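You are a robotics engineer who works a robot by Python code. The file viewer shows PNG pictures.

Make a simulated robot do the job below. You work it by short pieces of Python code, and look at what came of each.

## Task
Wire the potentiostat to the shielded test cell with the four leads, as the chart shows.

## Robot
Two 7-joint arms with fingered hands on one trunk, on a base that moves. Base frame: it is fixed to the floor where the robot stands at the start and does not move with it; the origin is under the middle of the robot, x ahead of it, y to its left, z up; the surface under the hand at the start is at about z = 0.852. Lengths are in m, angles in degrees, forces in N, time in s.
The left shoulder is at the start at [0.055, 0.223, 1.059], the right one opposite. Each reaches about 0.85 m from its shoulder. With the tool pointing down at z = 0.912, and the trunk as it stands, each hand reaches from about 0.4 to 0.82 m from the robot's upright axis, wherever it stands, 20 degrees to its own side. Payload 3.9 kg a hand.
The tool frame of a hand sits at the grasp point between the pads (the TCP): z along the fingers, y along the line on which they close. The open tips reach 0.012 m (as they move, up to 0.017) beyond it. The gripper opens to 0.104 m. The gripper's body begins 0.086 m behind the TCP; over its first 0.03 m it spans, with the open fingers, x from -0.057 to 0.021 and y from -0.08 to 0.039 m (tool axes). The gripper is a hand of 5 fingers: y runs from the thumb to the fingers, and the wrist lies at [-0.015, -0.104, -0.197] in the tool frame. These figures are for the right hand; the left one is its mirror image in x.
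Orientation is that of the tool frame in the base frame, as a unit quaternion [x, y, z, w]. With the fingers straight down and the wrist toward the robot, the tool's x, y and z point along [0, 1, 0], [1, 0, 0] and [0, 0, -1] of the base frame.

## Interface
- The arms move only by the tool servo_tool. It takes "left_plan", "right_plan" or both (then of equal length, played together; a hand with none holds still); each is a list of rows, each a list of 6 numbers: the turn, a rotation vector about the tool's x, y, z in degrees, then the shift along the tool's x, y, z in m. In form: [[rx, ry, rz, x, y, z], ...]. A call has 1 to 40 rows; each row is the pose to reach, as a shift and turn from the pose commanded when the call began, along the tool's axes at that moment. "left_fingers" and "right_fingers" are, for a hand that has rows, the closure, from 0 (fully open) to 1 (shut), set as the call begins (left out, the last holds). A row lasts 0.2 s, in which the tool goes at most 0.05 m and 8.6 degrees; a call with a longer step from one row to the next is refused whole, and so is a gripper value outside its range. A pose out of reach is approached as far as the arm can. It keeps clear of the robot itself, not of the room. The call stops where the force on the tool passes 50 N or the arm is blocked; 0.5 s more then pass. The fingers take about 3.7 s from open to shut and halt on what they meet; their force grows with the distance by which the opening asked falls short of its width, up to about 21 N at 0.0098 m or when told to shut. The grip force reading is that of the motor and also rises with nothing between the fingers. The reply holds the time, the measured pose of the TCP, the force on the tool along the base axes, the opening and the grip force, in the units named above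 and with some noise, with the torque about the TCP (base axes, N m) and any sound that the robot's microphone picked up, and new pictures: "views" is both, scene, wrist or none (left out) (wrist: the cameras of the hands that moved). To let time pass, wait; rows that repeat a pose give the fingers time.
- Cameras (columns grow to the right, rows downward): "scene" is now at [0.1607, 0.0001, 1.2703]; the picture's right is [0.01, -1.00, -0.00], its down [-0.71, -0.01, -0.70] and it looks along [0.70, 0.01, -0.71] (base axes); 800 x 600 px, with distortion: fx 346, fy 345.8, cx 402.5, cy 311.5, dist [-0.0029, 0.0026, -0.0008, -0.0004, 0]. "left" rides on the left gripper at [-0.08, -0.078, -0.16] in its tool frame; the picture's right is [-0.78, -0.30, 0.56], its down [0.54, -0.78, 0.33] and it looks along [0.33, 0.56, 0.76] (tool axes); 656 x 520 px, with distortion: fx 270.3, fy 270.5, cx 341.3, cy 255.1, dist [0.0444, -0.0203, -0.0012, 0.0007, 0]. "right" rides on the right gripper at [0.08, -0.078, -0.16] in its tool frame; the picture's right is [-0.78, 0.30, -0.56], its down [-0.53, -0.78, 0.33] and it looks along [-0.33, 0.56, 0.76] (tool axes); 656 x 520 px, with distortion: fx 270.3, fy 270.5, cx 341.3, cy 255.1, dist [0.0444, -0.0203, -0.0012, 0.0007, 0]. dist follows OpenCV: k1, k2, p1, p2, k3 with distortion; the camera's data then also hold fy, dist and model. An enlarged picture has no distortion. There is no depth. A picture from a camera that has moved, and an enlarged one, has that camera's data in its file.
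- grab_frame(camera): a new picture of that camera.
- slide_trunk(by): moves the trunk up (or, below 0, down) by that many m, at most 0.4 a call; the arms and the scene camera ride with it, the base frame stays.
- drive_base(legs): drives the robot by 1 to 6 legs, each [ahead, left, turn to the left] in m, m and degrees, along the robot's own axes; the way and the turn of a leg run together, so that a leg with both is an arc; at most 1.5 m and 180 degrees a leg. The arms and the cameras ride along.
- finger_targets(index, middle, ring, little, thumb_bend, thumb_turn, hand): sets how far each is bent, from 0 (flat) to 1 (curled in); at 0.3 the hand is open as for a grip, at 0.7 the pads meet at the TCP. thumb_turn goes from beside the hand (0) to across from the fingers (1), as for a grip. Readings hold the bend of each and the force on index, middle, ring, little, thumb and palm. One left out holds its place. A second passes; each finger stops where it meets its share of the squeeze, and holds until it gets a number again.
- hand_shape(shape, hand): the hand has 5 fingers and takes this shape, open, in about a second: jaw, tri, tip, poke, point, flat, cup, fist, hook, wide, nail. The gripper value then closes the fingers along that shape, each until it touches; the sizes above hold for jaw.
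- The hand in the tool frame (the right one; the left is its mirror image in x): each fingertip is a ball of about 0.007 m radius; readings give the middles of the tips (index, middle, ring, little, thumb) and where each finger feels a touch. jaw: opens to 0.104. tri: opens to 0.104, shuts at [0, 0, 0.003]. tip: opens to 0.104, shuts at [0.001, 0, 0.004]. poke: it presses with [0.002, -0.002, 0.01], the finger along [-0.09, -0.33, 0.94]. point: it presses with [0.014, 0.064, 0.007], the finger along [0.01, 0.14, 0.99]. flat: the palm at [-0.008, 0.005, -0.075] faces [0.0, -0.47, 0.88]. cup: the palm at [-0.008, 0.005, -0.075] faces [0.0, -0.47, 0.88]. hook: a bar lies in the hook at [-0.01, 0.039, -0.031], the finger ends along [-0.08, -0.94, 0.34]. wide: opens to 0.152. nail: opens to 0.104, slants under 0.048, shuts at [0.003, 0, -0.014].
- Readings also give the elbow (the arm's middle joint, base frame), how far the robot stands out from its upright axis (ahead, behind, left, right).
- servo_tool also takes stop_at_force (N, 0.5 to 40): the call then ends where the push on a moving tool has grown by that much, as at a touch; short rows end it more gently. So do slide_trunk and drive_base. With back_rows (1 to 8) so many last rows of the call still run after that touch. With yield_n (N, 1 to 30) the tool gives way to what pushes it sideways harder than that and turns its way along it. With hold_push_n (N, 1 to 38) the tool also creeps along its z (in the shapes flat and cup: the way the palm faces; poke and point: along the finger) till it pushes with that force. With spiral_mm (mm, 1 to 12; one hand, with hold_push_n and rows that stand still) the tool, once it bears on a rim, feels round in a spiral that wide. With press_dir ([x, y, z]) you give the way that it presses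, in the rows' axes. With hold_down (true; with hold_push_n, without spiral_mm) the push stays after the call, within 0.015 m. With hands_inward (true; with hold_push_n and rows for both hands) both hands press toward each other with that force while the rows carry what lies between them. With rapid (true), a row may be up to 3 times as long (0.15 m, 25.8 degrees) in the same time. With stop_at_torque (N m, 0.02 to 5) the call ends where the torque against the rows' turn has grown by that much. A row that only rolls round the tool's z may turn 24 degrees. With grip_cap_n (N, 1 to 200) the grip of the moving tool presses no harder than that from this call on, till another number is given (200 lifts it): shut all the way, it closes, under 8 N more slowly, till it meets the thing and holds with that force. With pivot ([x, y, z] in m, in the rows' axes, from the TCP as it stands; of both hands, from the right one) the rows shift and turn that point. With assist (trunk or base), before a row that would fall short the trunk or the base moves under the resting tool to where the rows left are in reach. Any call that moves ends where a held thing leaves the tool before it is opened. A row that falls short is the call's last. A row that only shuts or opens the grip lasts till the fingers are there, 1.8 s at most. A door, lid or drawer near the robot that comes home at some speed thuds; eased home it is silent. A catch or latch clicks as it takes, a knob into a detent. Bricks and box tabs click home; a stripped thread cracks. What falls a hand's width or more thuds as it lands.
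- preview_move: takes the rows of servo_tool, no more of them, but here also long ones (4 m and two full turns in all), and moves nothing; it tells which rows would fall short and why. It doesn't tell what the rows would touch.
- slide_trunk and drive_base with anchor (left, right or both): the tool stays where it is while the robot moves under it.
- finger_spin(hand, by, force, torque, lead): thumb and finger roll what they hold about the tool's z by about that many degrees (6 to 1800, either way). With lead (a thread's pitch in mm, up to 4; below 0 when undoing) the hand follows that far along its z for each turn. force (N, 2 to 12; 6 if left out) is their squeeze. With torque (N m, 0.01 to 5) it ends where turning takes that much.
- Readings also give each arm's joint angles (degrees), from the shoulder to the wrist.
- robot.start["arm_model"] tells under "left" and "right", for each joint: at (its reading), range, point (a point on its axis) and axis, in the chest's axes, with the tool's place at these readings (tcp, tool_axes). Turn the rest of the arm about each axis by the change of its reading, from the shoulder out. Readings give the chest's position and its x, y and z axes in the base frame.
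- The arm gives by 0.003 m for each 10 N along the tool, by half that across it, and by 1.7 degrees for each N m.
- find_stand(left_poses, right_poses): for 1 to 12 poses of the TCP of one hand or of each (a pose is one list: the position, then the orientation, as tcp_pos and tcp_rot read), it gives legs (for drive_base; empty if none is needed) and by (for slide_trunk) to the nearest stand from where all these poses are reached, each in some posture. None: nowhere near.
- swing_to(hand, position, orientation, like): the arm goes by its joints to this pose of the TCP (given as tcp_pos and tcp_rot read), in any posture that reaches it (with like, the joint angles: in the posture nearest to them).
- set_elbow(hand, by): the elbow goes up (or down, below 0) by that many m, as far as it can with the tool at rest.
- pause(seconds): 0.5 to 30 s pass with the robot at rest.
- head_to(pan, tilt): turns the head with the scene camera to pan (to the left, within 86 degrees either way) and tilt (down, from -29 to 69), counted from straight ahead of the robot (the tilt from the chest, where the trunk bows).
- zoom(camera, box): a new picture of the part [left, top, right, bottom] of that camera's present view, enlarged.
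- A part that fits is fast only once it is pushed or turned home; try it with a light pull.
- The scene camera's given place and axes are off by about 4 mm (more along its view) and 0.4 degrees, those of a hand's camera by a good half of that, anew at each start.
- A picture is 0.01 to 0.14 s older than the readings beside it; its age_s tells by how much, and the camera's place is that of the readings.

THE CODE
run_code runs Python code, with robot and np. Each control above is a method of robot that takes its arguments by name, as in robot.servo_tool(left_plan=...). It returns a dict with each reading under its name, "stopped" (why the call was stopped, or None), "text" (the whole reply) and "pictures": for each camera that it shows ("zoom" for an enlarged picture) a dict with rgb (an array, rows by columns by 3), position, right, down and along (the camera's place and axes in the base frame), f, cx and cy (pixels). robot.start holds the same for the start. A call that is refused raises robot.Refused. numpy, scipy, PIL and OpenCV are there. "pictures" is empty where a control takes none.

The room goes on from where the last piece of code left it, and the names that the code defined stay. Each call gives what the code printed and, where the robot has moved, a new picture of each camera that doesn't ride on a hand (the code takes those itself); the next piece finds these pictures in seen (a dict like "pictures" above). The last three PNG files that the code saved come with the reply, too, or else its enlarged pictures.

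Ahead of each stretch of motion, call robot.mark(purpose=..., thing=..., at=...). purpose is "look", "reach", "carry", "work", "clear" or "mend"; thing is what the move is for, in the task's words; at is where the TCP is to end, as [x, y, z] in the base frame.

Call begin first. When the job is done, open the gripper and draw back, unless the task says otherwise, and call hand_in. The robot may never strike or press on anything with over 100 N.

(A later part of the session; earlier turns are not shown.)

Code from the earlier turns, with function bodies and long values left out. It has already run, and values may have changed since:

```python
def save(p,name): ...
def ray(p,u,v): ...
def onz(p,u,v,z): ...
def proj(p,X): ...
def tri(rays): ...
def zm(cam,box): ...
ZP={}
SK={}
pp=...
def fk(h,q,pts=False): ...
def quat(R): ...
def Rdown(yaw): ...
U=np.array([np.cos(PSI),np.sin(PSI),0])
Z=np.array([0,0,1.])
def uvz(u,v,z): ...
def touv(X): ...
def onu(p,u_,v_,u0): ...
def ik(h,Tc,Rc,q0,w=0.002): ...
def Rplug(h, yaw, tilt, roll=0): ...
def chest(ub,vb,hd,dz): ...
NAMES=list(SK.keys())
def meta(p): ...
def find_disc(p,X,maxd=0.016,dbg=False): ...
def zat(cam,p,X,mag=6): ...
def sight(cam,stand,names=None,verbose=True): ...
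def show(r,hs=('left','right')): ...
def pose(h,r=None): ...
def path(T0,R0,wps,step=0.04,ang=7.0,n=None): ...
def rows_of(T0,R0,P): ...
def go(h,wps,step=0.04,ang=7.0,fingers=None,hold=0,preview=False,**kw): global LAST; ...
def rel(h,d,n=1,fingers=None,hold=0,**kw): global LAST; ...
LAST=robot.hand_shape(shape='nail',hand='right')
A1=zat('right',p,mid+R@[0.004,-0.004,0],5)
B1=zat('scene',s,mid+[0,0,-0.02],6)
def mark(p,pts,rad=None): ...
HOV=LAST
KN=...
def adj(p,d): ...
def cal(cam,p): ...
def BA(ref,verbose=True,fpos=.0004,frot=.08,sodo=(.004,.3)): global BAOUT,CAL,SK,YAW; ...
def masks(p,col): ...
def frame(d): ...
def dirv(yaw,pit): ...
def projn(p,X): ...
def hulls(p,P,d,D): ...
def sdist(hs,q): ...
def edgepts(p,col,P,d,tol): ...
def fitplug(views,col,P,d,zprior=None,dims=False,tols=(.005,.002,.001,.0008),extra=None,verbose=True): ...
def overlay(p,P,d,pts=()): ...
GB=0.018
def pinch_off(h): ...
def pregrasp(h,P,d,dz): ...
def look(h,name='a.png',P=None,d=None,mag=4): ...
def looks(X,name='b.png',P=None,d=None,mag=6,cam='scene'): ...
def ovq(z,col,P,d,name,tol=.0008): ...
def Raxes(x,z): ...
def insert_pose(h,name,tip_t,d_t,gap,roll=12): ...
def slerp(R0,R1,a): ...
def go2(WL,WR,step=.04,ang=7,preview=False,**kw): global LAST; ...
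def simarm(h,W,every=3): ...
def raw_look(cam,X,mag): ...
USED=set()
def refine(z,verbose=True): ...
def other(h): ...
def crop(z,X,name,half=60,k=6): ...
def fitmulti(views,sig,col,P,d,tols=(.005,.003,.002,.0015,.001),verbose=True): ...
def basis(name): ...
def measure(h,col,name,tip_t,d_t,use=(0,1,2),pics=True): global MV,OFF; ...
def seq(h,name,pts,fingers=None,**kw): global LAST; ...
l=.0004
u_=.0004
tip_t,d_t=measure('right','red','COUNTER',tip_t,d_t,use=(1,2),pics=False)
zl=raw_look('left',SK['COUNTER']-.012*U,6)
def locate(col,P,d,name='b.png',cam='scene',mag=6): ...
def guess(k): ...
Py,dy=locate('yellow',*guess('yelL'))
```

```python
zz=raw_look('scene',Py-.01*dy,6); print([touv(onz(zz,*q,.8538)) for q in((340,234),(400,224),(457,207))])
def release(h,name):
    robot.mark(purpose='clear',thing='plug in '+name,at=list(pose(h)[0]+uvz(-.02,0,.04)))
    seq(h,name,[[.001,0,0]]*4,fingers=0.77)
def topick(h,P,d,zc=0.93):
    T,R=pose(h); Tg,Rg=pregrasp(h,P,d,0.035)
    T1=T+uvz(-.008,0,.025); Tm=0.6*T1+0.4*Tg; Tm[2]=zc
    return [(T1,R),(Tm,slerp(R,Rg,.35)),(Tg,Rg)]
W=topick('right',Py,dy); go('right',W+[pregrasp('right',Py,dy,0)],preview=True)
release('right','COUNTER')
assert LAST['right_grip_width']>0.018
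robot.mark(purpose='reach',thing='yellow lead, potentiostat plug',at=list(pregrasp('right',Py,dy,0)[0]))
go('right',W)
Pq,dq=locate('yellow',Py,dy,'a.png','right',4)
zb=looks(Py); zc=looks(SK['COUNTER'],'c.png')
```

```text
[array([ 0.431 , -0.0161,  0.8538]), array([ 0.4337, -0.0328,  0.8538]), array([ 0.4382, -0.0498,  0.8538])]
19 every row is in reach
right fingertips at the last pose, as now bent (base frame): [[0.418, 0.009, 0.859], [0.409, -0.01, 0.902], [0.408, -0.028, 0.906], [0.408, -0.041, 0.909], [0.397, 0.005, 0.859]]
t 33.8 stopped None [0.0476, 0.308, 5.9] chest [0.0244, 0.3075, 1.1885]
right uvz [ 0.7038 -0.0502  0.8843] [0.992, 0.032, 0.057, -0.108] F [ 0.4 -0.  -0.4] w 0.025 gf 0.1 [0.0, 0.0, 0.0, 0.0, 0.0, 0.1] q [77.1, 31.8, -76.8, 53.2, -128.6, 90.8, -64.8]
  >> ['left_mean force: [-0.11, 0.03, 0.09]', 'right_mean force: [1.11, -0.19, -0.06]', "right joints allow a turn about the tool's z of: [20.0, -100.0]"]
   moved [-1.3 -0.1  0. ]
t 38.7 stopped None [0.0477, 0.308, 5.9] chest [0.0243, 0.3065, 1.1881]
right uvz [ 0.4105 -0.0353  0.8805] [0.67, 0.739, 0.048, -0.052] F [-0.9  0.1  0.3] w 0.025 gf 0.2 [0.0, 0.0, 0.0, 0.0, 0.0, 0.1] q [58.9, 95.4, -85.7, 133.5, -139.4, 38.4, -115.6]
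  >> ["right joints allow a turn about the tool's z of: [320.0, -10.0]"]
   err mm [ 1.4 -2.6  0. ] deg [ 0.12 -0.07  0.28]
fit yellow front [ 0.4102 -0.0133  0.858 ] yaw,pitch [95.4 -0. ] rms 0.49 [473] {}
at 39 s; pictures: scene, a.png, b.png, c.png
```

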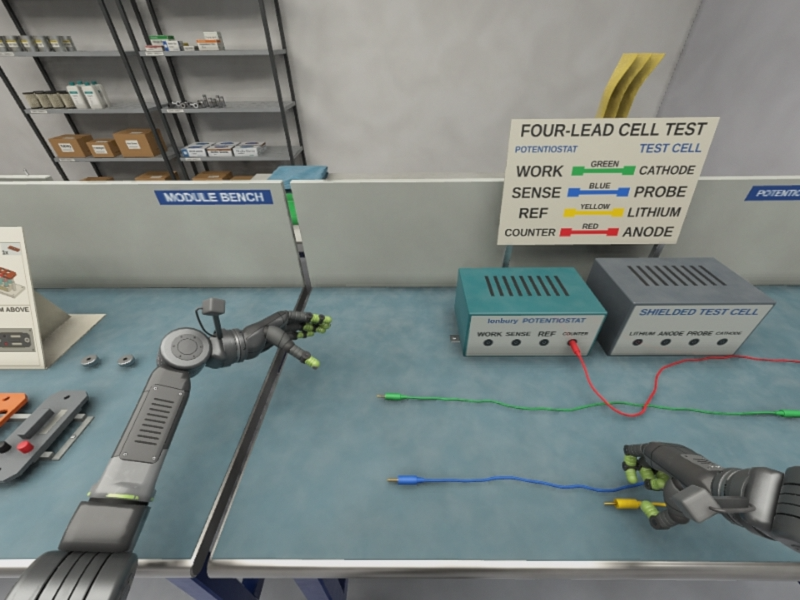

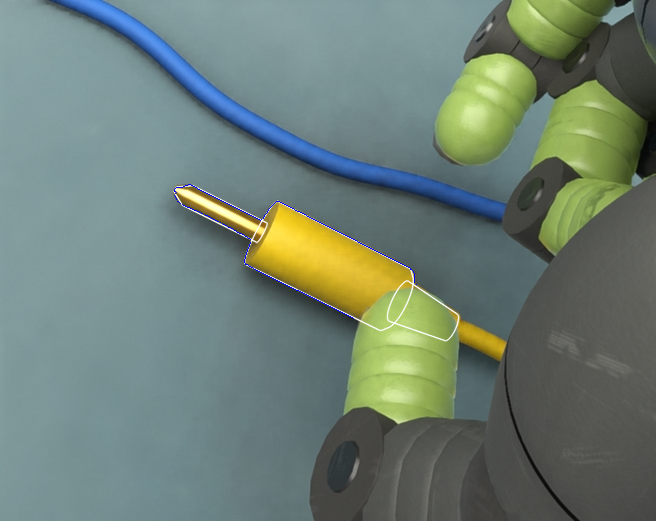

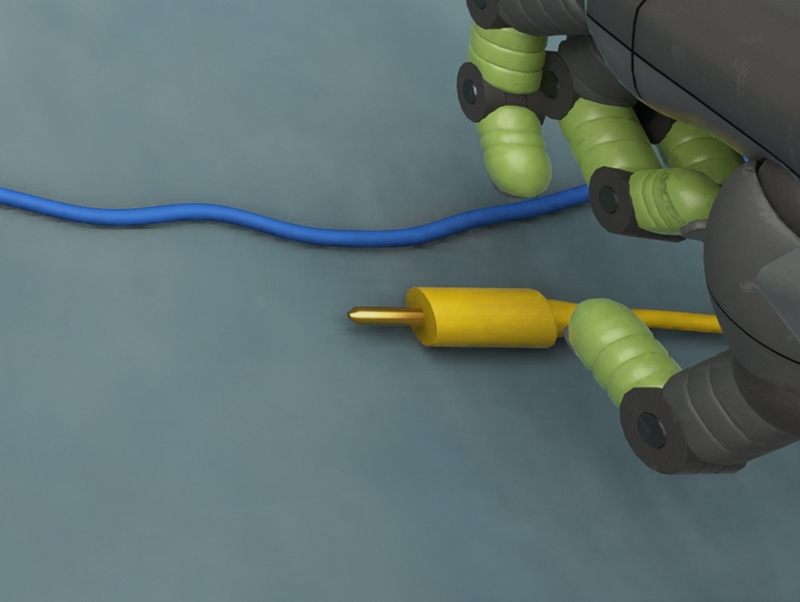

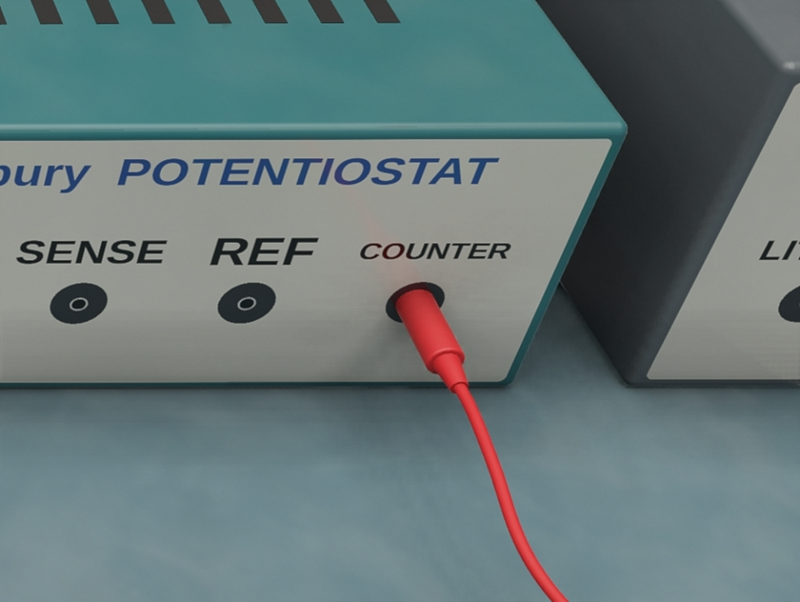

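```python
NOM={'right':np.array([.08,-.078,-.16]),'left':np.array([-.08,-.078,-.16])}
def pose_cam(h):
    p=robot.grab_frame(camera=h)['pictures'][h]; R=pose(h)[1]; return p['position']-R@NOM[h],R
Th,Rh=pose('right',HOV); Tc=A1['position']-Rh@NOM['right']; fth=np.array(HOV['right_fingertips']); print('reading diff',(Tc-Th)*1000)
Tm=(Tc+Th)/2
KN[:]=[('right',meta(A1),374.5,138,Tc+Rh@fth[0],.0007),('right',meta(A1),293,395,Tc+Rh@fth[4],.001),('scene',meta(B1),404,220,Tm+Rh@fth[0],.001),('scene',meta(B1),442,310,Tm+Rh@fth[4],.0013)]
free=lambda:[n for n in NAMES if n not in USED]
sight('right',1,free()); sight('scene',1,free()); sight('left',1,free())
res=BA(1,fpos=.0007)
Pq,dq=locate('yellow',Py,dy,None,'right',4); Ps,ds=locate('yellow',Py,dy,None)
def descend(h,P,d,fingers=None,shift=(0,0,0)):
    # P,d measured by this hand's camera; remove the reading noise between camera and TCP
    P=P+pose(h)[0]-pose_cam(h)[0]; sh=uvz(*shift)
    W=[pregrasp(h,P,d,z) for z in(0.018,0.002)]
    go(h,[(T+sh,R) for T,R in W],step=0.012,fingers=fingers)
descend('right',Pq,dq,fingers=0.81,shift=(-.0008,0,0))
Pq,dq=locate('yellow',Pq,dq,'a.png','right',4)
T,R=pose_cam('right'); print(R.T@(Pq-GB*dq-T),R.T@dq,LAST['right_fingertips']); zb=looks(Py)
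```

```text
reading diff [-1.2275  0.3198 -1.0329]
right [('SENSE', 1.01), ('REF', 1.01), ('LITHIUM', 1.0), ('ANODE', 0.99), ('PROBE', 0.99), ('CATHODE', 0.98)]
scene [('WORK', 0.95), ('SENSE', 0.96), ('REF', 0.96), ('LITHIUM', 0.97), ('ANODE', 0.96), ('PROBE', 0.97), ('CATHODE', 0.97)]
left [('WORK', 0.92), ('SENSE', 0.91), ('REF', 0.85)]
rms [0.31, 0.28, 0.63, 0.1, 0.4]
scene [ 1.9 -2.7  3.8] [-0.01 -0.29  0.34] sd [1.1 2.  1.2] [0.16 0.09 0.08]
left [1.2 1.8 0.8] [-0.05  0.05  0.1 ] sd [1.  1.  1.2] [0.09 0.09 0.11]
right [ 1.5 -0.5  1. ] [-0.19  0.11  0.14] sd [0.6 0.6 1.1] [0.11 0.07 0.09]
WORK [0.7199 0.1277 0.8963] LITH [ 0.7216 -0.1924  0.8962] yaw [6.0153 5.9978] pitch 0.05999937283695097 sd [0.9971 0.6716 0.9247]
stands [[ 0.2538 -0.591   0.0198]]
{'redtip': array([0.6494, 0.1529, 0.8581])}
fit yellow front [ 0.4087 -0.0127  0.858 ] yaw,pitch [95.3 -0. ] rms 0.46 [473] {}
fit yellow front [ 0.4077 -0.0134  0.858 ] yaw,pitch [95.4 -0. ] rms 0.52 [465] {}
t 39.9 stopped None [0.0477, 0.308, 5.9] chest [0.0243, 0.3064, 1.1881]
right uvz [ 0.4088 -0.0311  0.8455] [0.67, 0.739, 0.049, -0.051] F [ 0.4 -0.1 -0.6] w 0.0194 gf 0.0 [0.1, 0.0, 0.0, 0.0, 0.0, 0.0] q [55.8, 92.3, -89.2, 131.0, -149.6, 36.0, -108.3]
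  >> ["right joints allow a turn about the tool's z of: [320.0, -10.0]"]
   err mm [ 0.2  2.  -2. ] deg [ 0.11 -0.23  0.27]
fit yellow front [ 0.4087 -0.013   0.858 ] yaw,pitch [95. -0.] rms 0.54 [632] {}
[ 0.0022 -0.0004 -0.0112] [0.9899 0.0109 0.1412] [[0.0029, 0.0172, -0.014], [-0.0089, -0.0031, -0.0467], [-0.0245, -0.0075, -0.0553], [-0.0365, -0.0078, -0.0614], [0.0033, -0.0174, -0.0152]]
at 40 s; pictures: scene, a.png, b.png
```

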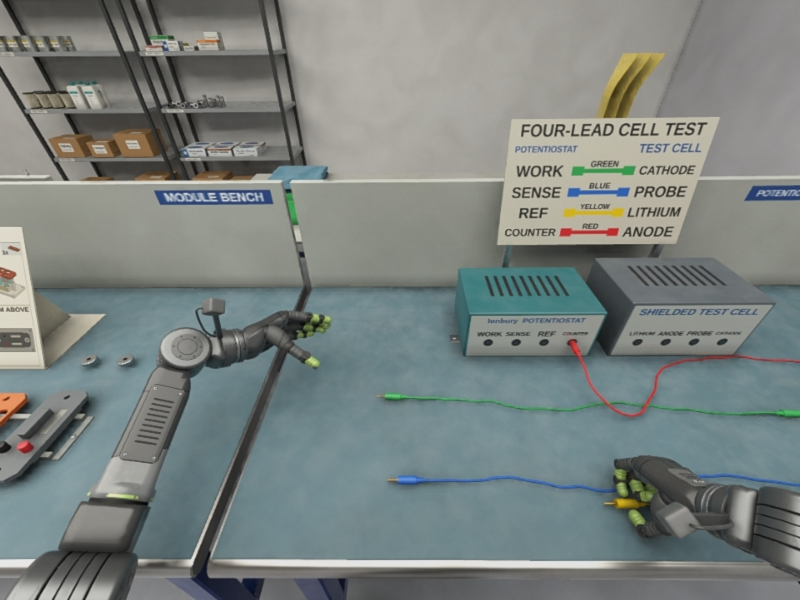

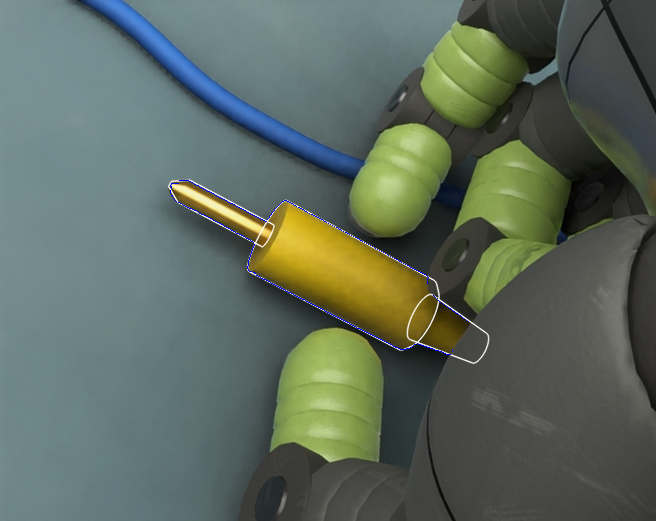

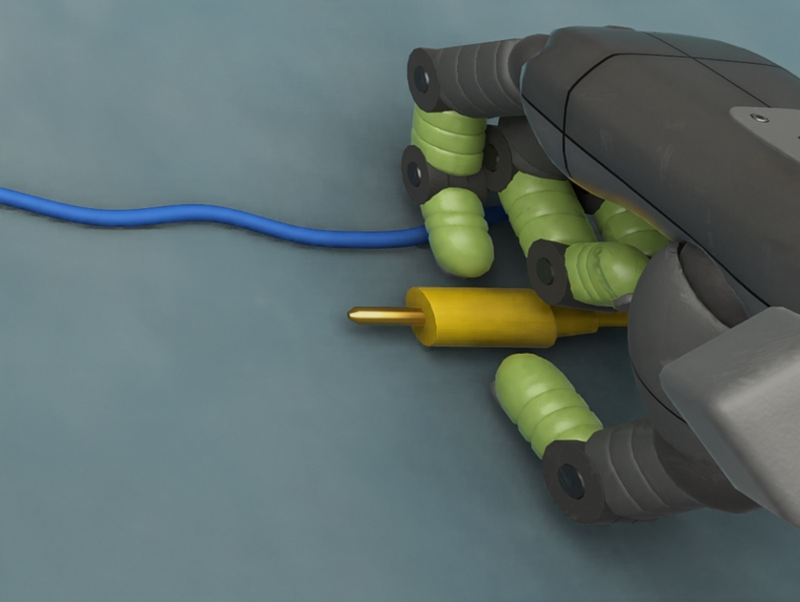

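```python
def grip(h,e=(0,0,0)):
    T,R=pose(h); dn=[float(x) for x in R.T@(-Z)]
    rel(h,e,n=1,hold=3,hold_push_n=3,press_dir=dn)
    ff=LAST[h+'_finger forces']
    if ff[0]+ff[4]<1.0: rel(h,[0,0,0],n=1,hold=2,hold_push_n=3,press_dir=dn)
    rel(h,[0,0,0],n=1,hold=2,fingers=1.0,grip_cap_n=5,hold_push_n=3,press_dir=dn)
    ff=LAST[h+'_finger forces']; assert 0.006<LAST[h+'_grip_width']<0.014 and ff[0]>3 and ff[4]>3
def lift(h,col,name):
    robot.mark(purpose='carry',thing=col+' lead to '+name,at=list(SK[name]-0.018*U-[0,0,.013]))
    rel(h,[0,0,0.024],n=3,fingers=1.0,grip_cap_n=21)
    ff=LAST[h+'_finger forces']; assert 0.004<LAST[h+'_grip_width']<0.014 and ff[0]>3 and ff[4]>3
def nominal(h):
    s=1 if h=='right' else -1
    return np.array([s*.038,-.0015,-.0085]),np.array([s*.991,-.005,.132])
grip('right'); lift('right','yellow','REF')
tip_t,d_t=nominal('right'); Ti,Ri=insert_pose('right','REF',tip_t,d_t,0.009); T,R=pose('right')
go('right',[(uvz(.435,.06,.91),slerp(R,Ri,.15)),(uvz(.55,.085,.92),slerp(R,Ri,.6)),(Ti+uvz(-.025,.004,.006),slerp(R,Ri,.97)),(Ti,Ri)],step=.03)
tip_t,d_t=measure('right','yellow','REF',tip_t,d_t)
```

```text
t 41.0 stopped None [0.0477, 0.308, 5.9] chest [0.0239, 0.3068, 1.1881]
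right uvz [ 0.4089 -0.033   0.8464] [0.67, 0.739, 0.05, -0.052] F [-0.3  0.8  3.7] w 0.0195 gf 0.1 [0.1, 0.0, 0.1, 0.0, 0.8, 0.0] q [55.6, 92.1, -89.3, 130.8, -150.2, 35.7, -107.9]
  >> ['left_mean force: [-0.29, 0.35, -0.22]', 'right_mean force: [-0.19, 0.04, 2.41]', 'right_touch: [-, -, -, -, [-0.0017, -0.0182, -0.0071]]', "right joints allow a turn about the tool's z of: [320.0, -10.0]"]
t 42.1 stopped None [0.0477, 0.308, 5.9] chest [0.0242, 0.3067, 1.1881]
right uvz [ 0.4085 -0.0317  0.8456] [0.67, 0.739, 0.049, -0.052] F [-0.7  0.8  2.6] w 0.0204 gf 0.0 [0.0, 0.0, 0.0, 0.0, 1.0, 0.0] q [55.6, 92.2, -89.3, 130.9, -150.1, 35.8, -107.9]
  >> ['left_mean force: [-0.1, -0.12, 0.18]', 'right_mean force: [0.62, 0.64, 2.76]', 'right_touch: [-, -, -, -, [-0.0008, -0.0172, -0.0071]]', "right joints allow a turn about the tool's z of: [320.0, -10.0]"]
t 43.9 stopped None [0.0477, 0.308, 5.9] chest [0.0242, 0.3066, 1.1881]
right uvz [ 0.4089 -0.0317  0.8458] [0.67, 0.739, 0.049, -0.052] F [ 0.7 -0.5  3.3] w 0.0081 gf 4.8 [3.9, 0.0, 0.0, 0.0, 4.2, 0.0] q [55.6, 92.1, -89.2, 130.9, -150.1, 35.9, -107.9]
  >> ['left_mean force: [-0.06, 0.3, -0.19]', 'right_mean force: [0.92, -0.47, 2.99]', 'right_touch: [[0.0032, 0.0046, -0.0132], -, -, -, [0.0028, -0.0064, -0.0136]]', "right joints allow a turn about the tool's z of: [320.0, -10.0]"]
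t 44.9 stopped None [0.0477, 0.308, 5.9] chest [0.0242, 0.3065, 1.1881]
right uvz [ 0.4078 -0.0319  0.8691] [0.67, 0.739, 0.049, -0.052] F [ 0.2 -0.   0.2] w 0.0061 gf 20.7 [18.5, 0.0, 0.0, 0.1, 18.0, 0.0] q [57.1, 94.5, -86.2, 133.4, -143.2, 37.9, -112.6]
  >> ['right_touch: [[0.0033, 0.0049, -0.013], -, -, -, [0.0025, -0.0072, -0.0145]]', "right joints allow a turn about the tool's z of: [320.0, -10.0]"]
t 49.9 stopped None [0.0477, 0.308, 5.9] chest [0.0245, 0.3065, 1.1885]
right uvz [0.6749 0.0082 0.8821] [0.992, 0.04, 0.058, -0.104] F [ 0.  -0.5  0.1] w 0.0061 gf 20.6 [18.4, 0.0, 0.0, 0.0, 18.0, 0.0] q [72.4, 31.9, -71.9, 67.1, -132.8, 98.9, -55.9]
  >> ['right_touch: [[0.0032, 0.0047, -0.0129], -, -, -, [0.0031, -0.0071, -0.0135]]', "right joints allow a turn about the tool's z of: [40.0, -110.0]"]
   err mm [-0.1 -0.7 -0.7] deg [-0.36  0.28 -0.31]
refine px [[6.0, 1.4], [5.4, 1.9]]
refine px [[0.5, -0.3], [0.6, -0.2]]
fit 0.59 [502, 293, 123] view offsets [[0.6, 0.3, 0.3], [-0.0, 0.0, -0.0], [-0.0, -0.0, -0.0]]
tip-socket mm (in,left,up) [-11.29   1.06  -2.1 ] yaw,pitch off [ 2.4 -0.8] | tool tip [ 0.0356 -0.0031 -0.0072] dir [ 0.9875 -0.0492  0.1495]
at 50 s; pictures: scene, a.png, b.png, c.png
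```

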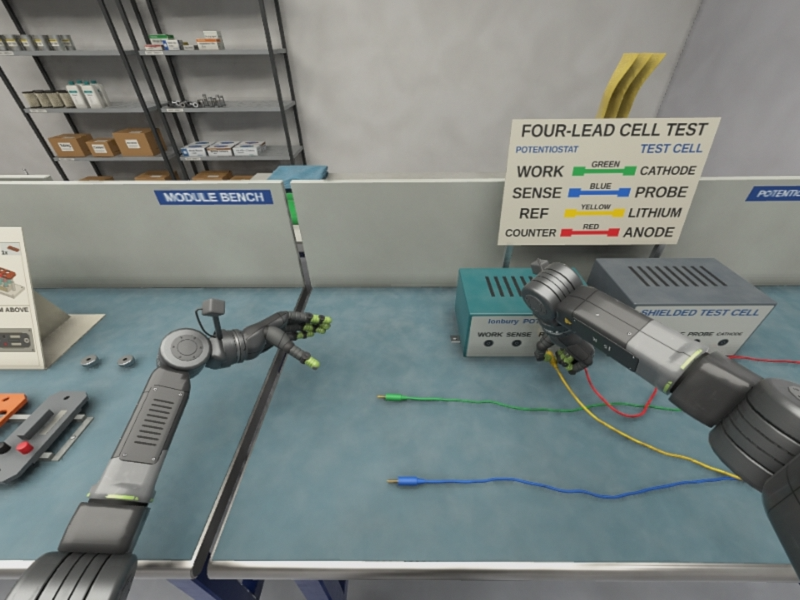

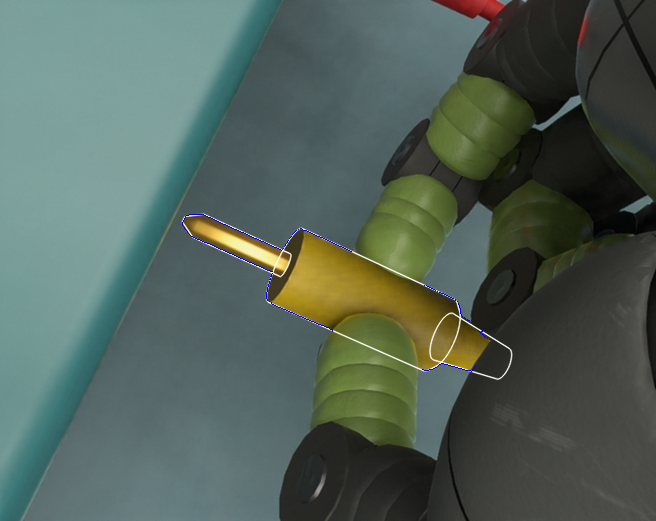

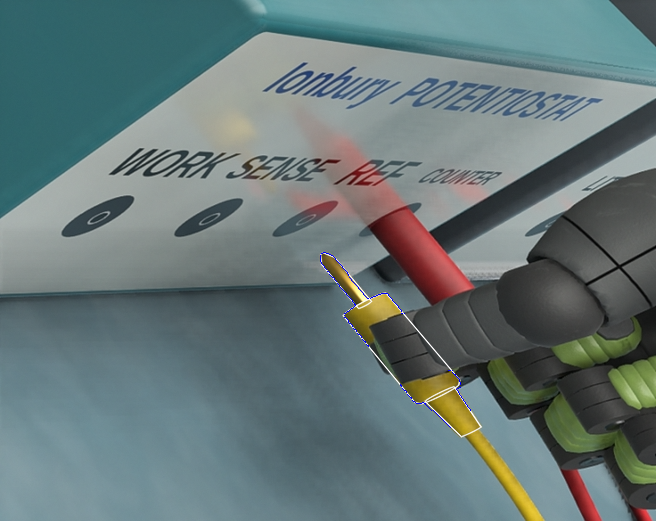

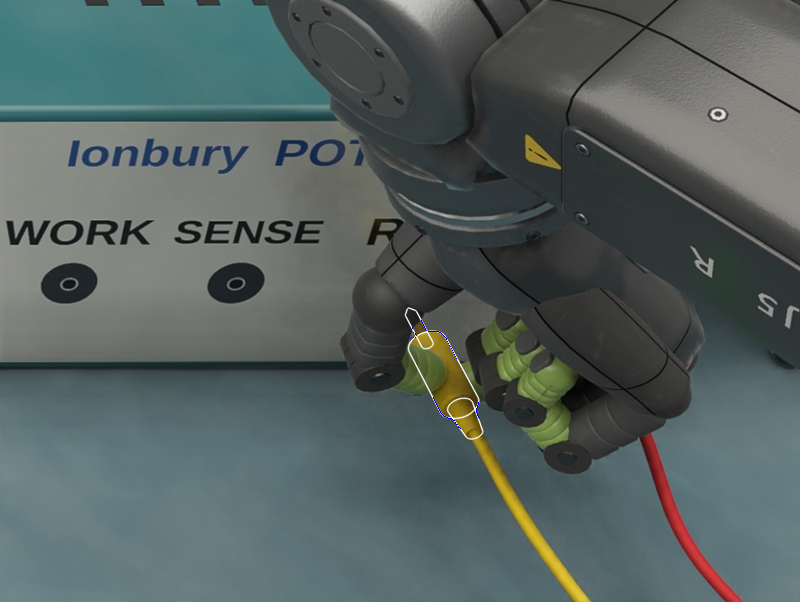

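```python
go('right',[insert_pose('right','REF',tip_t,d_t,0.002)],step=.005,hold=1)
tip_t,d_t=measure('right','yellow','REF',tip_t,d_t); crop(MV[1],SK['REF'],'b.png')
```

```text
t 50.7 stopped None [0.0477, 0.308, 5.9] chest [0.0246, 0.3067, 1.1885]
right uvz [0.6857 0.0077 0.8825] [0.992, 0.019, 0.067, -0.109] F [-0.7 -0.7  0.2] w 0.0061 gf 20.7 [18.4, 0.1, 0.0, 0.0, 18.0, 0.0] q [73.0, 30.3, -71.6, 63.7, -133.0, 98.2, -55.0]
  >> ['right_touch: [[0.0027, 0.0049, -0.0131], -, -, -, [0.003, -0.0069, -0.014]]', "right joints allow a turn about the tool's z of: [40.0, -100.0]"]
   err mm [ 1.3 -1.  -1.3] deg [ 0.33 -0.07 -0.08]
refine px [[6.0, 1.6], [5.4, 2.1]]
refine px [[0.3, -0.4], [0.3, -0.3]]
fit 0.73 [331, 282, 134] view offsets [[2.4, 1.0, -0.2], [-0.1, -0.0, 0.0], [-0.0, -0.0, -0.0]]
tip-socket mm (in,left,up) [-1.51 -1.06 -0.59] yaw,pitch off [0.2 0.1] | tool tip [ 0.0349 -0.0032 -0.008 ] dir [ 0.9873 -0.054   0.1497]
at 51 s; pictures: scene, a.png, c.png, b.png
```

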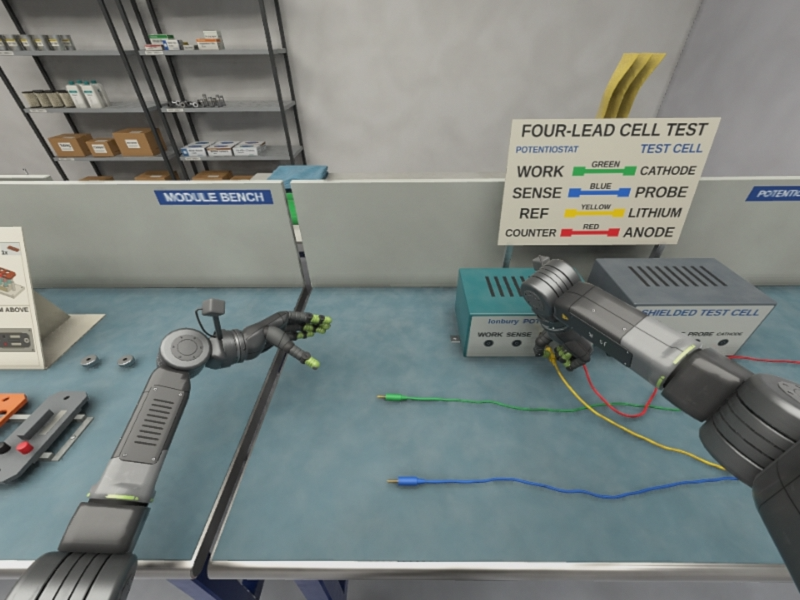

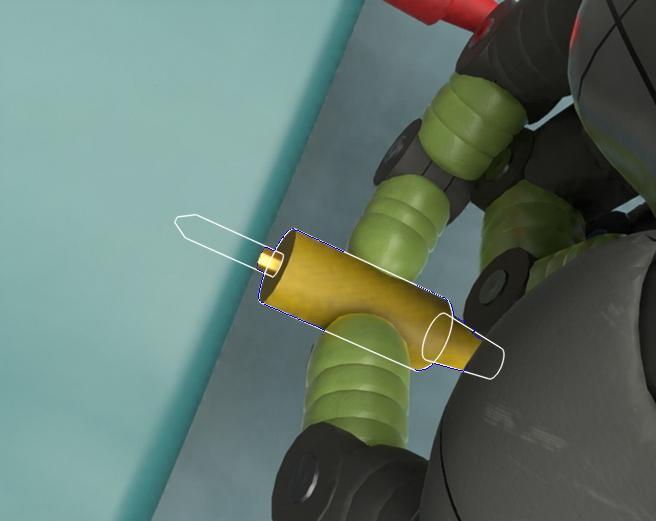

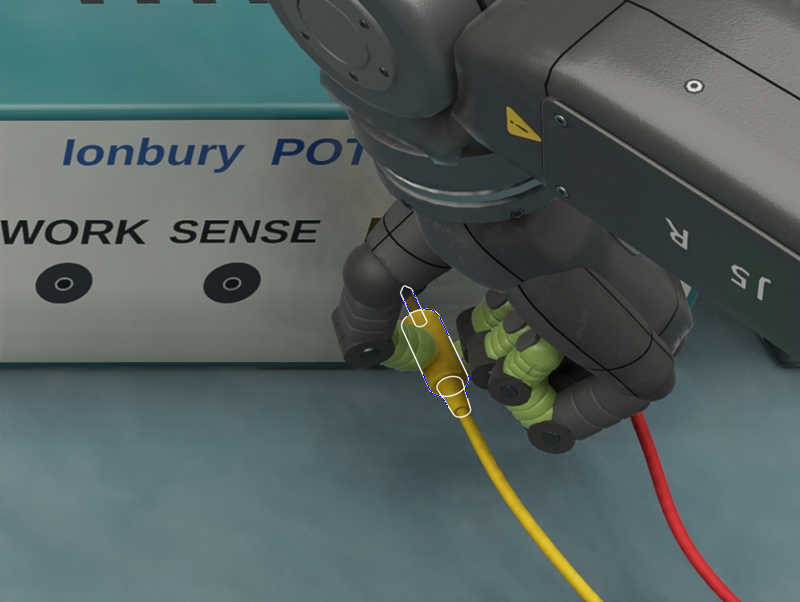

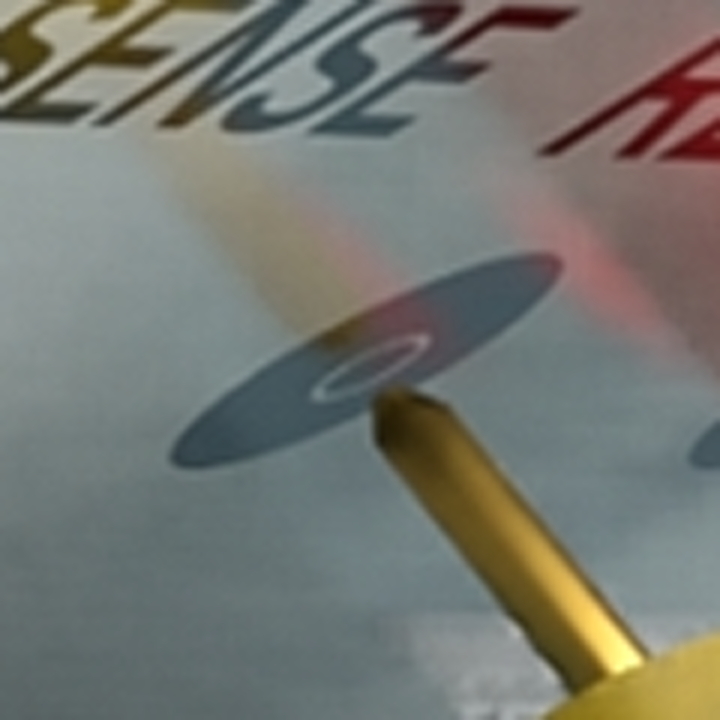

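```python
def fin(h,name):
    k=h+'_mean force'; f=LAST[k] if LAST.get(k) is not None else LAST[h+'_wrist_force']; return -float(np.array(f)@basis(name)[0])
def push(h,name,off):
    robot.mark(purpose='work',thing='push plug into '+name,at=list(pose(h)[0]+(0.018-off[0])*basis(name)[0]))
    g=-off[0]; l,u_=-off[1],-off[2]
    seq(h,name,[[max(0,g-.0012),l,u_],[g+.0003,l,u_],[g+.0025,l,u_],[g+.005,l,u_]],stop_at_force=6)
    f=fin(h,name); print('entry force',f)
    if LAST['stopped'] or f>4.5: return False
    seq(h,name,[[x/1000,0,0] for x in(3,6,9,12,14.5,17,18.5,20,20,20)],stop_at_force=20)
    print('push force',fin(h,name)); return 'snap' in LAST['text']
def pulltest(h,name):
    b=fin(h,name)/2.4+1.2
    seq(h,name,[[-x*b/1000,0,0] for x in(.45,.8,1,1,1,1)]); print('pull',-fin(h,name))
def seatpics(h,name):
    zl=raw_look(other(h),SK[name]-.012*U,6); crop(zl,SK[name]-.01*U,'a.png',120,3)
    zs=raw_look('scene',SK[name]-.012*U,6); crop(zs,SK[name]-.02*U,'b.png',120,3)
ok=push('right','REF',OFF); print(ok)
if ok: pulltest('right','REF')
seatpics('right','REF')
```

```text
t 51.8 stopped None [0.0477, 0.308, 5.9] chest [0.0244, 0.3067, 1.1885]
right uvz [0.6909 0.0084 0.883 ] [0.992, 0.02, 0.068, -0.109] F [-1.4 -0.5  1.4] w 0.0059 gf 21.0 [18.4, 0.1, 0.0, 0.0, 18.2, 0.1] q [73.4, 29.1, -71.8, 61.1, -133.1, 97.3, -56.0]
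  >> ['right_touch: [[0.0037, 0.0048, -0.0132], -, -, -, [0.0018, -0.0071, -0.0138]]', "right joints allow a turn about the tool's z of: [30.0, -100.0]"]
   moved [5.2 0.7 0.5]
entry force 1.3557185384803199
t 54.0 stopped None [0.0477, 0.308, 5.9] chest [0.0223, 0.3068, 1.1893]
right uvz [0.709  0.008  0.8829] [0.992, 0.018, 0.068, -0.108] F [-13.5   0.7   2.1] w 0.006 gf 20.9 [19.2, 0.1, 0.0, 0.1, 19.9, 0.1] q [75.0, 25.2, -72.3, 52.8, -133.4, 94.8, -59.0]
  >> ['left_mean force: [0.27, 0.04, 0.15]', 'right_mean force: [-14.42, -1.23, 2.61]', 'right_touch: [[0.0024, 0.0046, -0.013], -, -, -, [-0.0007, -0.0066, -0.0152]]', "right joints allow a turn about the tool's z of: [20.0, -100.0]", 'heard: snap']
   moved [18.1 -0.5 -0.1]
push force 14.46949938430943
True
t 55.4 stopped None [0.0478, 0.3081, 5.9] chest [0.0266, 0.3078, 1.1889]
right uvz [0.7062 0.0083 0.883 ] [0.991, 0.02, 0.07, -0.109] F [5.4 2.  2.3] w 0.0059 gf 21.3 [20.2, 0.0, 0.1, 0.1, 21.1, 0.0] q [74.6, 26.8, -72.2, 56.0, -133.2, 95.4, -58.1]
  >> ['left_mean force: [0.18, -0.25, 0.1]', 'right_mean force: [3.65, 1.84, 1.99]', 'right_touch: [[0.0029, 0.0053, -0.0123], -, -, -, [0.001, -0.0071, -0.0153]]', "right joints allow a turn about the tool's z of: [30.0, -100.0]"]
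   moved [-2.8  0.3  0.1]
pull 3.822723888225255
at 55 s; pictures: scene, a.png, b.png
```

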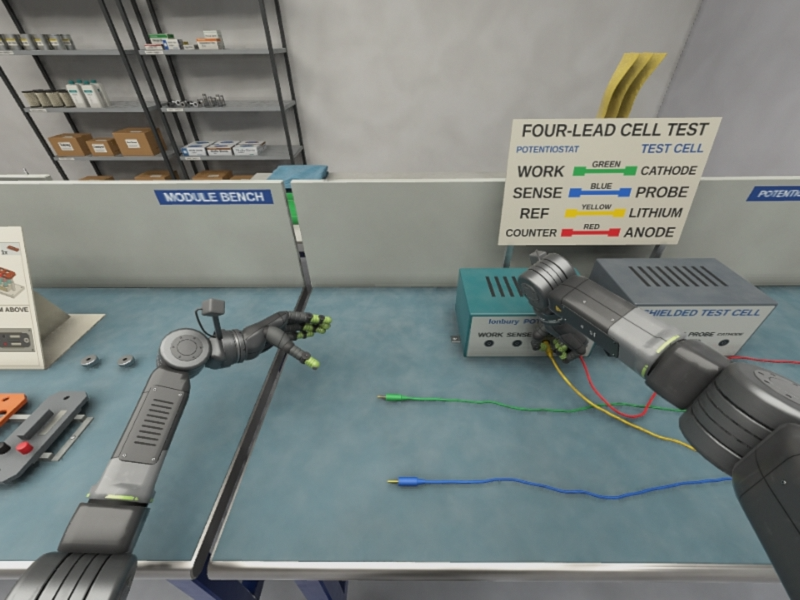

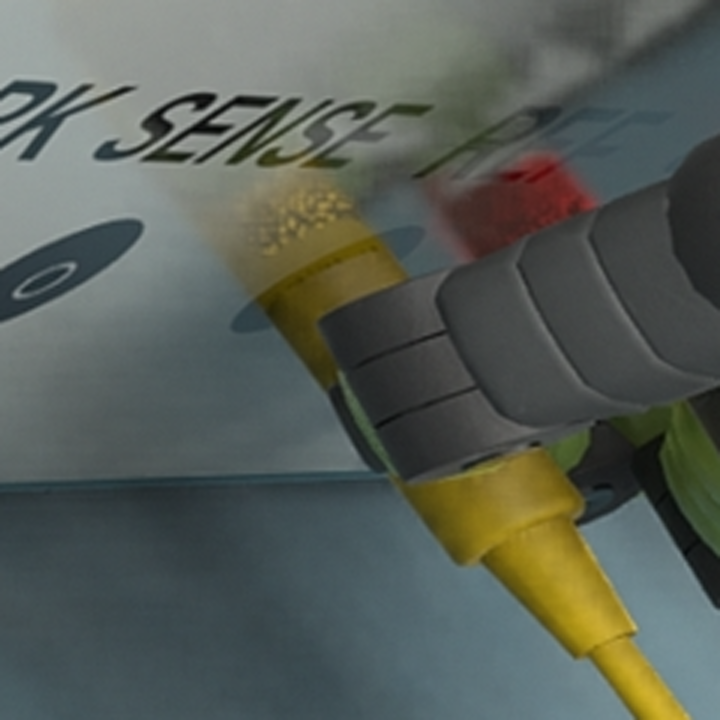

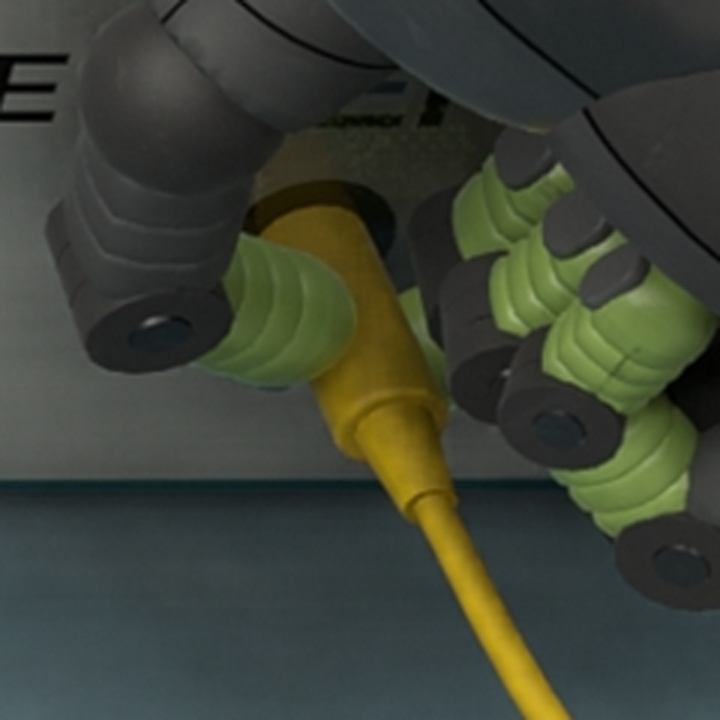

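```python
USED.add('REF'); GB=0.019
Pb,db=locate('blue',*guess('blueL'),None)
def chk(h,W):
    T0,R0=pose(h); t=robot.preview_move(**{h+'_plan':rows_of(T0,R0,path(T0,R0,W))})['text']; print(t.split('\n')[0]); assert t.startswith('every row'),t
def release(h,name):
    robot.mark(purpose='clear',thing='plug in '+name,at=list(pose(h)[0]+uvz(-.01,0,.03)))
    seq(h,name,[[.001,0,0]]*3,fingers=0.79); assert LAST[h+'_grip_width']>0.017
W=topick('right',Pb,db); chk('right',W+[pregrasp('right',Pb,db,0)])
release('right','REF')
robot.mark(purpose='reach',thing='blue lead, potentiostat plug',at=list(pregrasp('right',Pb,db,0)[0]))
go('right',W); print(touv(np.array(LAST['right_elbow'])))
Pq,dq=locate('blue',Pb,db,'a.png','right',4)
sight('right',1,free()); sight('scene',1,free()); sight('left',1,free())
zc=looks(SK['REF'],'c.png',mag=3)
```

```text
fit blue front [0.4415 0.3166 0.858 ] yaw,pitch [95.7 -0. ] rms 0.69 [464] {}
every row is in reach
t 56.5 stopped None [0.0476, 0.308, 5.9] chest [0.0242, 0.3068, 1.189]
right uvz [0.7039 0.0073 0.883 ] [0.992, 0.02, 0.068, -0.108] F [ 1.2  0.8 -0.3] w 0.024 gf 0.1 [1.1, 0.0, 0.0, 0.0, 0.1, 0.0] q [74.5, 26.7, -72.3, 55.7, -133.2, 95.4, -58.1]
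  >> ['left_mean force: [0.28, -0.32, -0.29]', 'right_mean force: [0.72, 1.16, 1.34]', 'right_touch: [[0.0008, 0.0496, -0.0298], -, -, -, -]', "right joints allow a turn about the tool's z of: [30.0, -100.0]"]
   moved [-2.3 -1.   0. ]
t 61.3 stopped None [0.0477, 0.308, 5.9] chest [0.025, 0.3083, 1.1868]
right uvz [0.4448 0.2974 0.8799] [0.671, 0.739, 0.046, -0.05] F [1.  0.  0.2] w 0.0216 gf 0.0 [0.0, 0.1, 0.0, 0.1, 0.2, 0.1] q [73.7, 25.8, -96.2, 126.1, -149.0, 89.7, -75.0]
  >> ["right joints allow a turn about the tool's z of: [280.0, -70.0]"]
   err mm [ 2.7  0.3 -0.6] deg [-0.21 -0.05 -0.16]
[ 0.3811 -0.0451  1.0948]
fit blue front [0.4421 0.3176 0.858 ] yaw,pitch [95.8 -0. ] rms 0.39 [441] {}
right [('WORK', 0.98), ('SENSE', 0.97)]
scene [('WORK', 0.95), ('SENSE', 0.96), ('LITHIUM', 0.96), ('ANODE', 0.96), ('PROBE', 0.96), ('CATHODE', 0.96)]
left [('WORK', 0.93), ('SENSE', 0.91)]
at 61 s; pictures: scene, a.png, c.png
```

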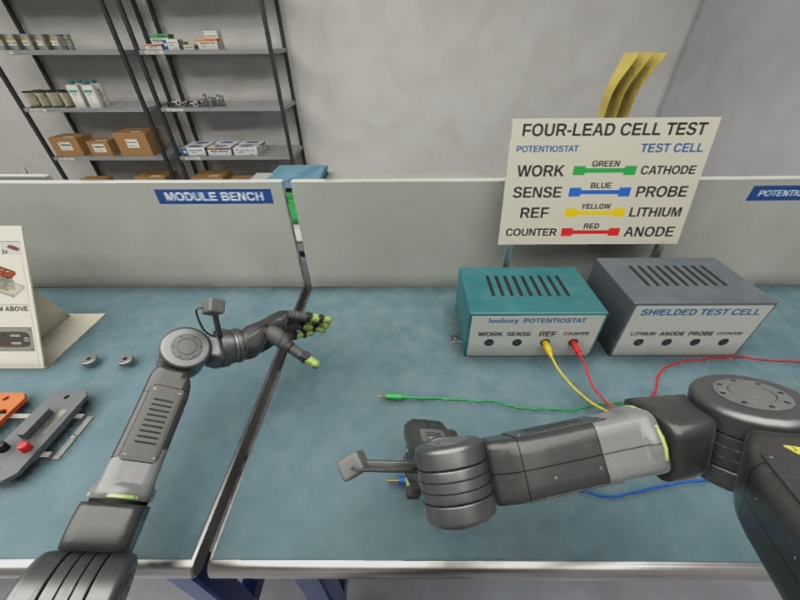

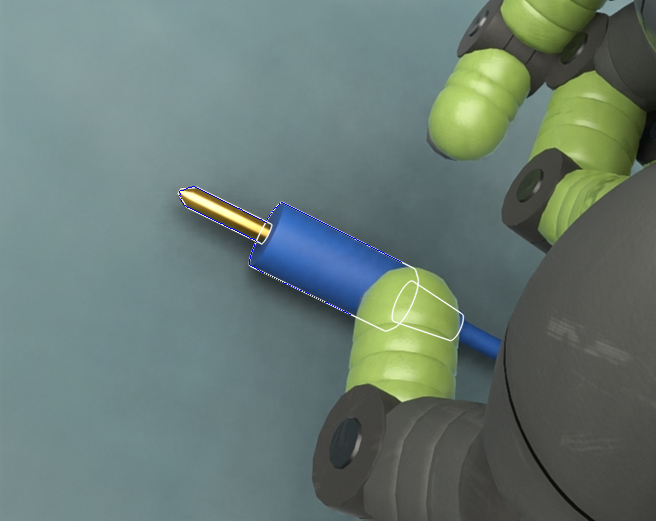

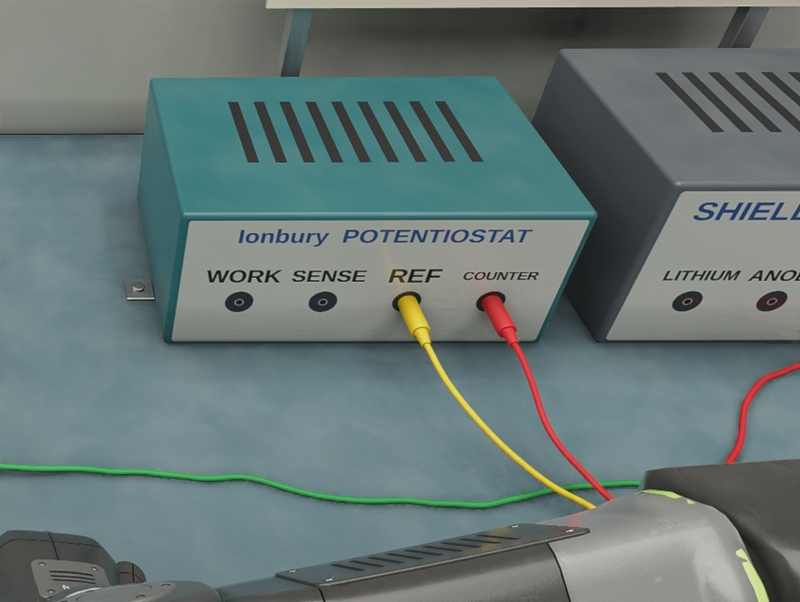

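```python
res=BA(1,fpos=.0007)
def pick(h,col,P,d,name):
    Pq,dq=locate(col,P,d,None,h,4)
    descend(h,Pq,dq)
    Pq,dq=locate(col,Pq,dq,None,h,4)
    T,R=pose_cam(h); e=touv(Pq-GB*dq-T-R@pinch_off(h)); print('left over',e*1000); e[2]=0
    assert np.linalg.norm(e)<0.004
    grip(h,e*0.7); lift(h,col,name)
def grip(h,e=(0,0,0)):
    T,R=pose(h); dn=[float(x) for x in R.T@(-Z)]
    rel(h,e,n=1,hold=3,hold_push_n=3,press_dir=dn)
    ff=LAST[h+'_finger forces']
    if ff[0]+ff[4]<0.7 and LAST[h+'_wrist_force'][2]<2: rel(h,[0,0,0],n=1,hold=2,hold_push_n=3,press_dir=dn)
    rel(h,[0,0,0],n=1,hold=2,fingers=1.0,grip_cap_n=5,hold_push_n=3,press_dir=dn)
    ff=LAST[h+'_finger forces']; assert 0.006<LAST[h+'_grip_width']<0.014 and ff[0]>2.5 and ff[4]>2.5
pick('right','blue',Pb,db,'SENSE')
ROLL=5
tip_t,d_t=nominal('right'); Ti,Ri=insert_pose('right','SENSE',tip_t,d_t,0.009,ROLL); T,R=pose('right')
W=[(uvz(.53,.19,.915),slerp(R,Ri,.5)),(Ti+uvz(-.028,.008,.006),slerp(R,Ri,.97)),(Ti,Ri)]
chk('right',W+[(Ti+.035*U,Ri)])
go('right',W,step=.03)
tip_t,d_t=measure('right','blue','SENSE',tip_t,d_t)
```

```text
rms [0.3, 0.3, 0.63, 0.11, 0.42]
scene [ 1.5 -2.9  3.5] [-0.   -0.26  0.37] sd [1.  2.  1.2] [0.16 0.08 0.07]
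left [0.8 1.6 0.6] [-0.03  0.05  0.14] sd [0.9 1.  1.2] [0.09 0.08 0.1 ]
right [ 1.5 -0.6  0.5] [-0.21  0.13  0.17] sd [0.5 0.6 1. ] [0.1  0.07 0.08]
WORK [0.7198 0.1277 0.8967] LITH [ 0.7213 -0.1924  0.8966] yaw [5.9723 5.9613] pitch 0.05999548744011631 sd [0.9447 0.6462 0.863 ]
stands [[ 0.5165 -0.557   0.0171]]
{'redtip': array([0.6493, 0.153 , 0.8585])}
fit blue front [0.442  0.3176 0.858 ] yaw,pitch [95.7 -0. ] rms 0.38 [442] {}
t 62.5 stopped None [0.0477, 0.308, 5.9] chest [0.025, 0.3083, 1.1868]
right uvz [0.4422 0.2983 0.85  ] [0.667, 0.741, 0.047, -0.055] F [-0.3 -0.6 -1.1] w 0.0216 gf 0.0 [0.0, 0.1, 0.0, 0.0, 0.0, 0.0] q [70.6, 26.1, -99.3, 124.0, -153.8, 86.3, -74.3]
  >> ["right joints allow a turn about the tool's z of: [320.0, -90.0]"]
   err mm [0.6 1.8 2.5] deg [0.3  0.21 0.32]
fit blue front [0.4432 0.3176 0.858 ] yaw,pitch [95.7 -0. ] rms 0.55 [637] {}
left over [-0.071  -1.5283 -6.2456]
t 63.7 stopped None [0.0477, 0.308, 5.9] chest [0.0248, 0.3082, 1.1869]
right uvz [0.4435 0.2981 0.8458] [0.668, 0.741, 0.047, -0.054] F [0.4 0.7 1.5] w 0.0221 gf 0.0 [1.5, 0.0, 0.1, 0.0, 0.7, 0.0] q [70.2, 26.2, -99.6, 123.6, -154.5, 85.8, -74.3]
  >> ['left_mean force: [0.32, -0.12, -0.09]', 'right_mean force: [0.15, -0.17, 0.64]', 'right_touch: [[0.0021, 0.0187, -0.007], -, -, -, [-0.002, -0.0203, -0.0075]]', "right joints allow a turn about the tool's z of: [290.0, -90.0]"]
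t 65.5 stopped None [0.0477, 0.308, 5.9] chest [0.0247, 0.3082, 1.1869]
right uvz [0.4434 0.2971 0.8445] [0.668, 0.741, 0.047, -0.054] F [0.8 0.1 2.6] w 0.0089 gf 4.9 [7.1, 0.1, 0.1, 0.0, 5.5, 0.0] q [70.2, 26.3, -99.7, 123.5, -154.6, 85.6, -74.3]
  >> ['left_mean force: [0.29, 0.08, -0.01]', 'right_mean force: [0.34, -0.09, 2.41]', 'right_touch: [[0.0025, 0.0079, -0.0119], -, -, -, [0.0029, -0.007, -0.0143]]', "right joints allow a turn about the tool's z of: [290.0, -90.0]"]
t 66.5 stopped None [0.0477, 0.308, 5.9] chest [0.025, 0.3083, 1.1868]
right uvz [0.4445 0.2959 0.8676] [0.668, 0.741, 0.047, -0.054] F [-0.6  0.8 -0.7] w 0.006 gf 21.2 [17.6, 0.0, 0.1, 0.1, 17.9, 0.0] q [72.5, 26.5, -97.7, 125.5, -151.2, 87.6, -74.9]
  >> ['right_touch: [[0.0026, 0.0051, -0.0129], -, -, -, [0.0036, -0.0072, -0.015]]', "right joints allow a turn about the tool's z of: [320.0, -80.0]"]
every row is in reach
t 70.8 stopped None [0.0477, 0.308, 5.9] chest [0.025, 0.3069, 1.1865]
right uvz [0.6741 0.0668 0.8841] [0.996, 0.045, 0.064, -0.045] F [-0.1 -0.1  0.2] w 0.0059 gf 21.0 [17.6, 0.0, 0.1, 0.0, 17.7, 0.0] q [81.5, 23.8, -90.3, 65.8, -125.0, 99.5, -44.8]
  >> ['right_touch: [[0.0021, 0.0055, -0.013], -, -, -, [0.0036, -0.0088, -0.0146]]', "right joints allow a turn about the tool's z of: [50.0, -110.0]"]
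   err mm [-0.5 -0.6  0.9] deg [-0.19 -0.02 -0.19]
refine px [[7.3, -0.2], [6.8, 0.1]]
refine px [[0.5, -0.2]]
fit 0.7 [484, 289, 126] view offsets [[1.6, 0.8, -0.4], [-0.1, -0.0, 0.1], [-0.0, -0.0, -0.0]]
tip-socket mm (in,left,up) [-9.83  1.26  1.11] yaw,pitch off [ 2.2 -0.3] | tool tip [ 0.0376 -0.0034 -0.0086] dir [ 0.9891 -0.0455  0.1403]
at 71 s; pictures: scene, a.png, b.png, c.png
```

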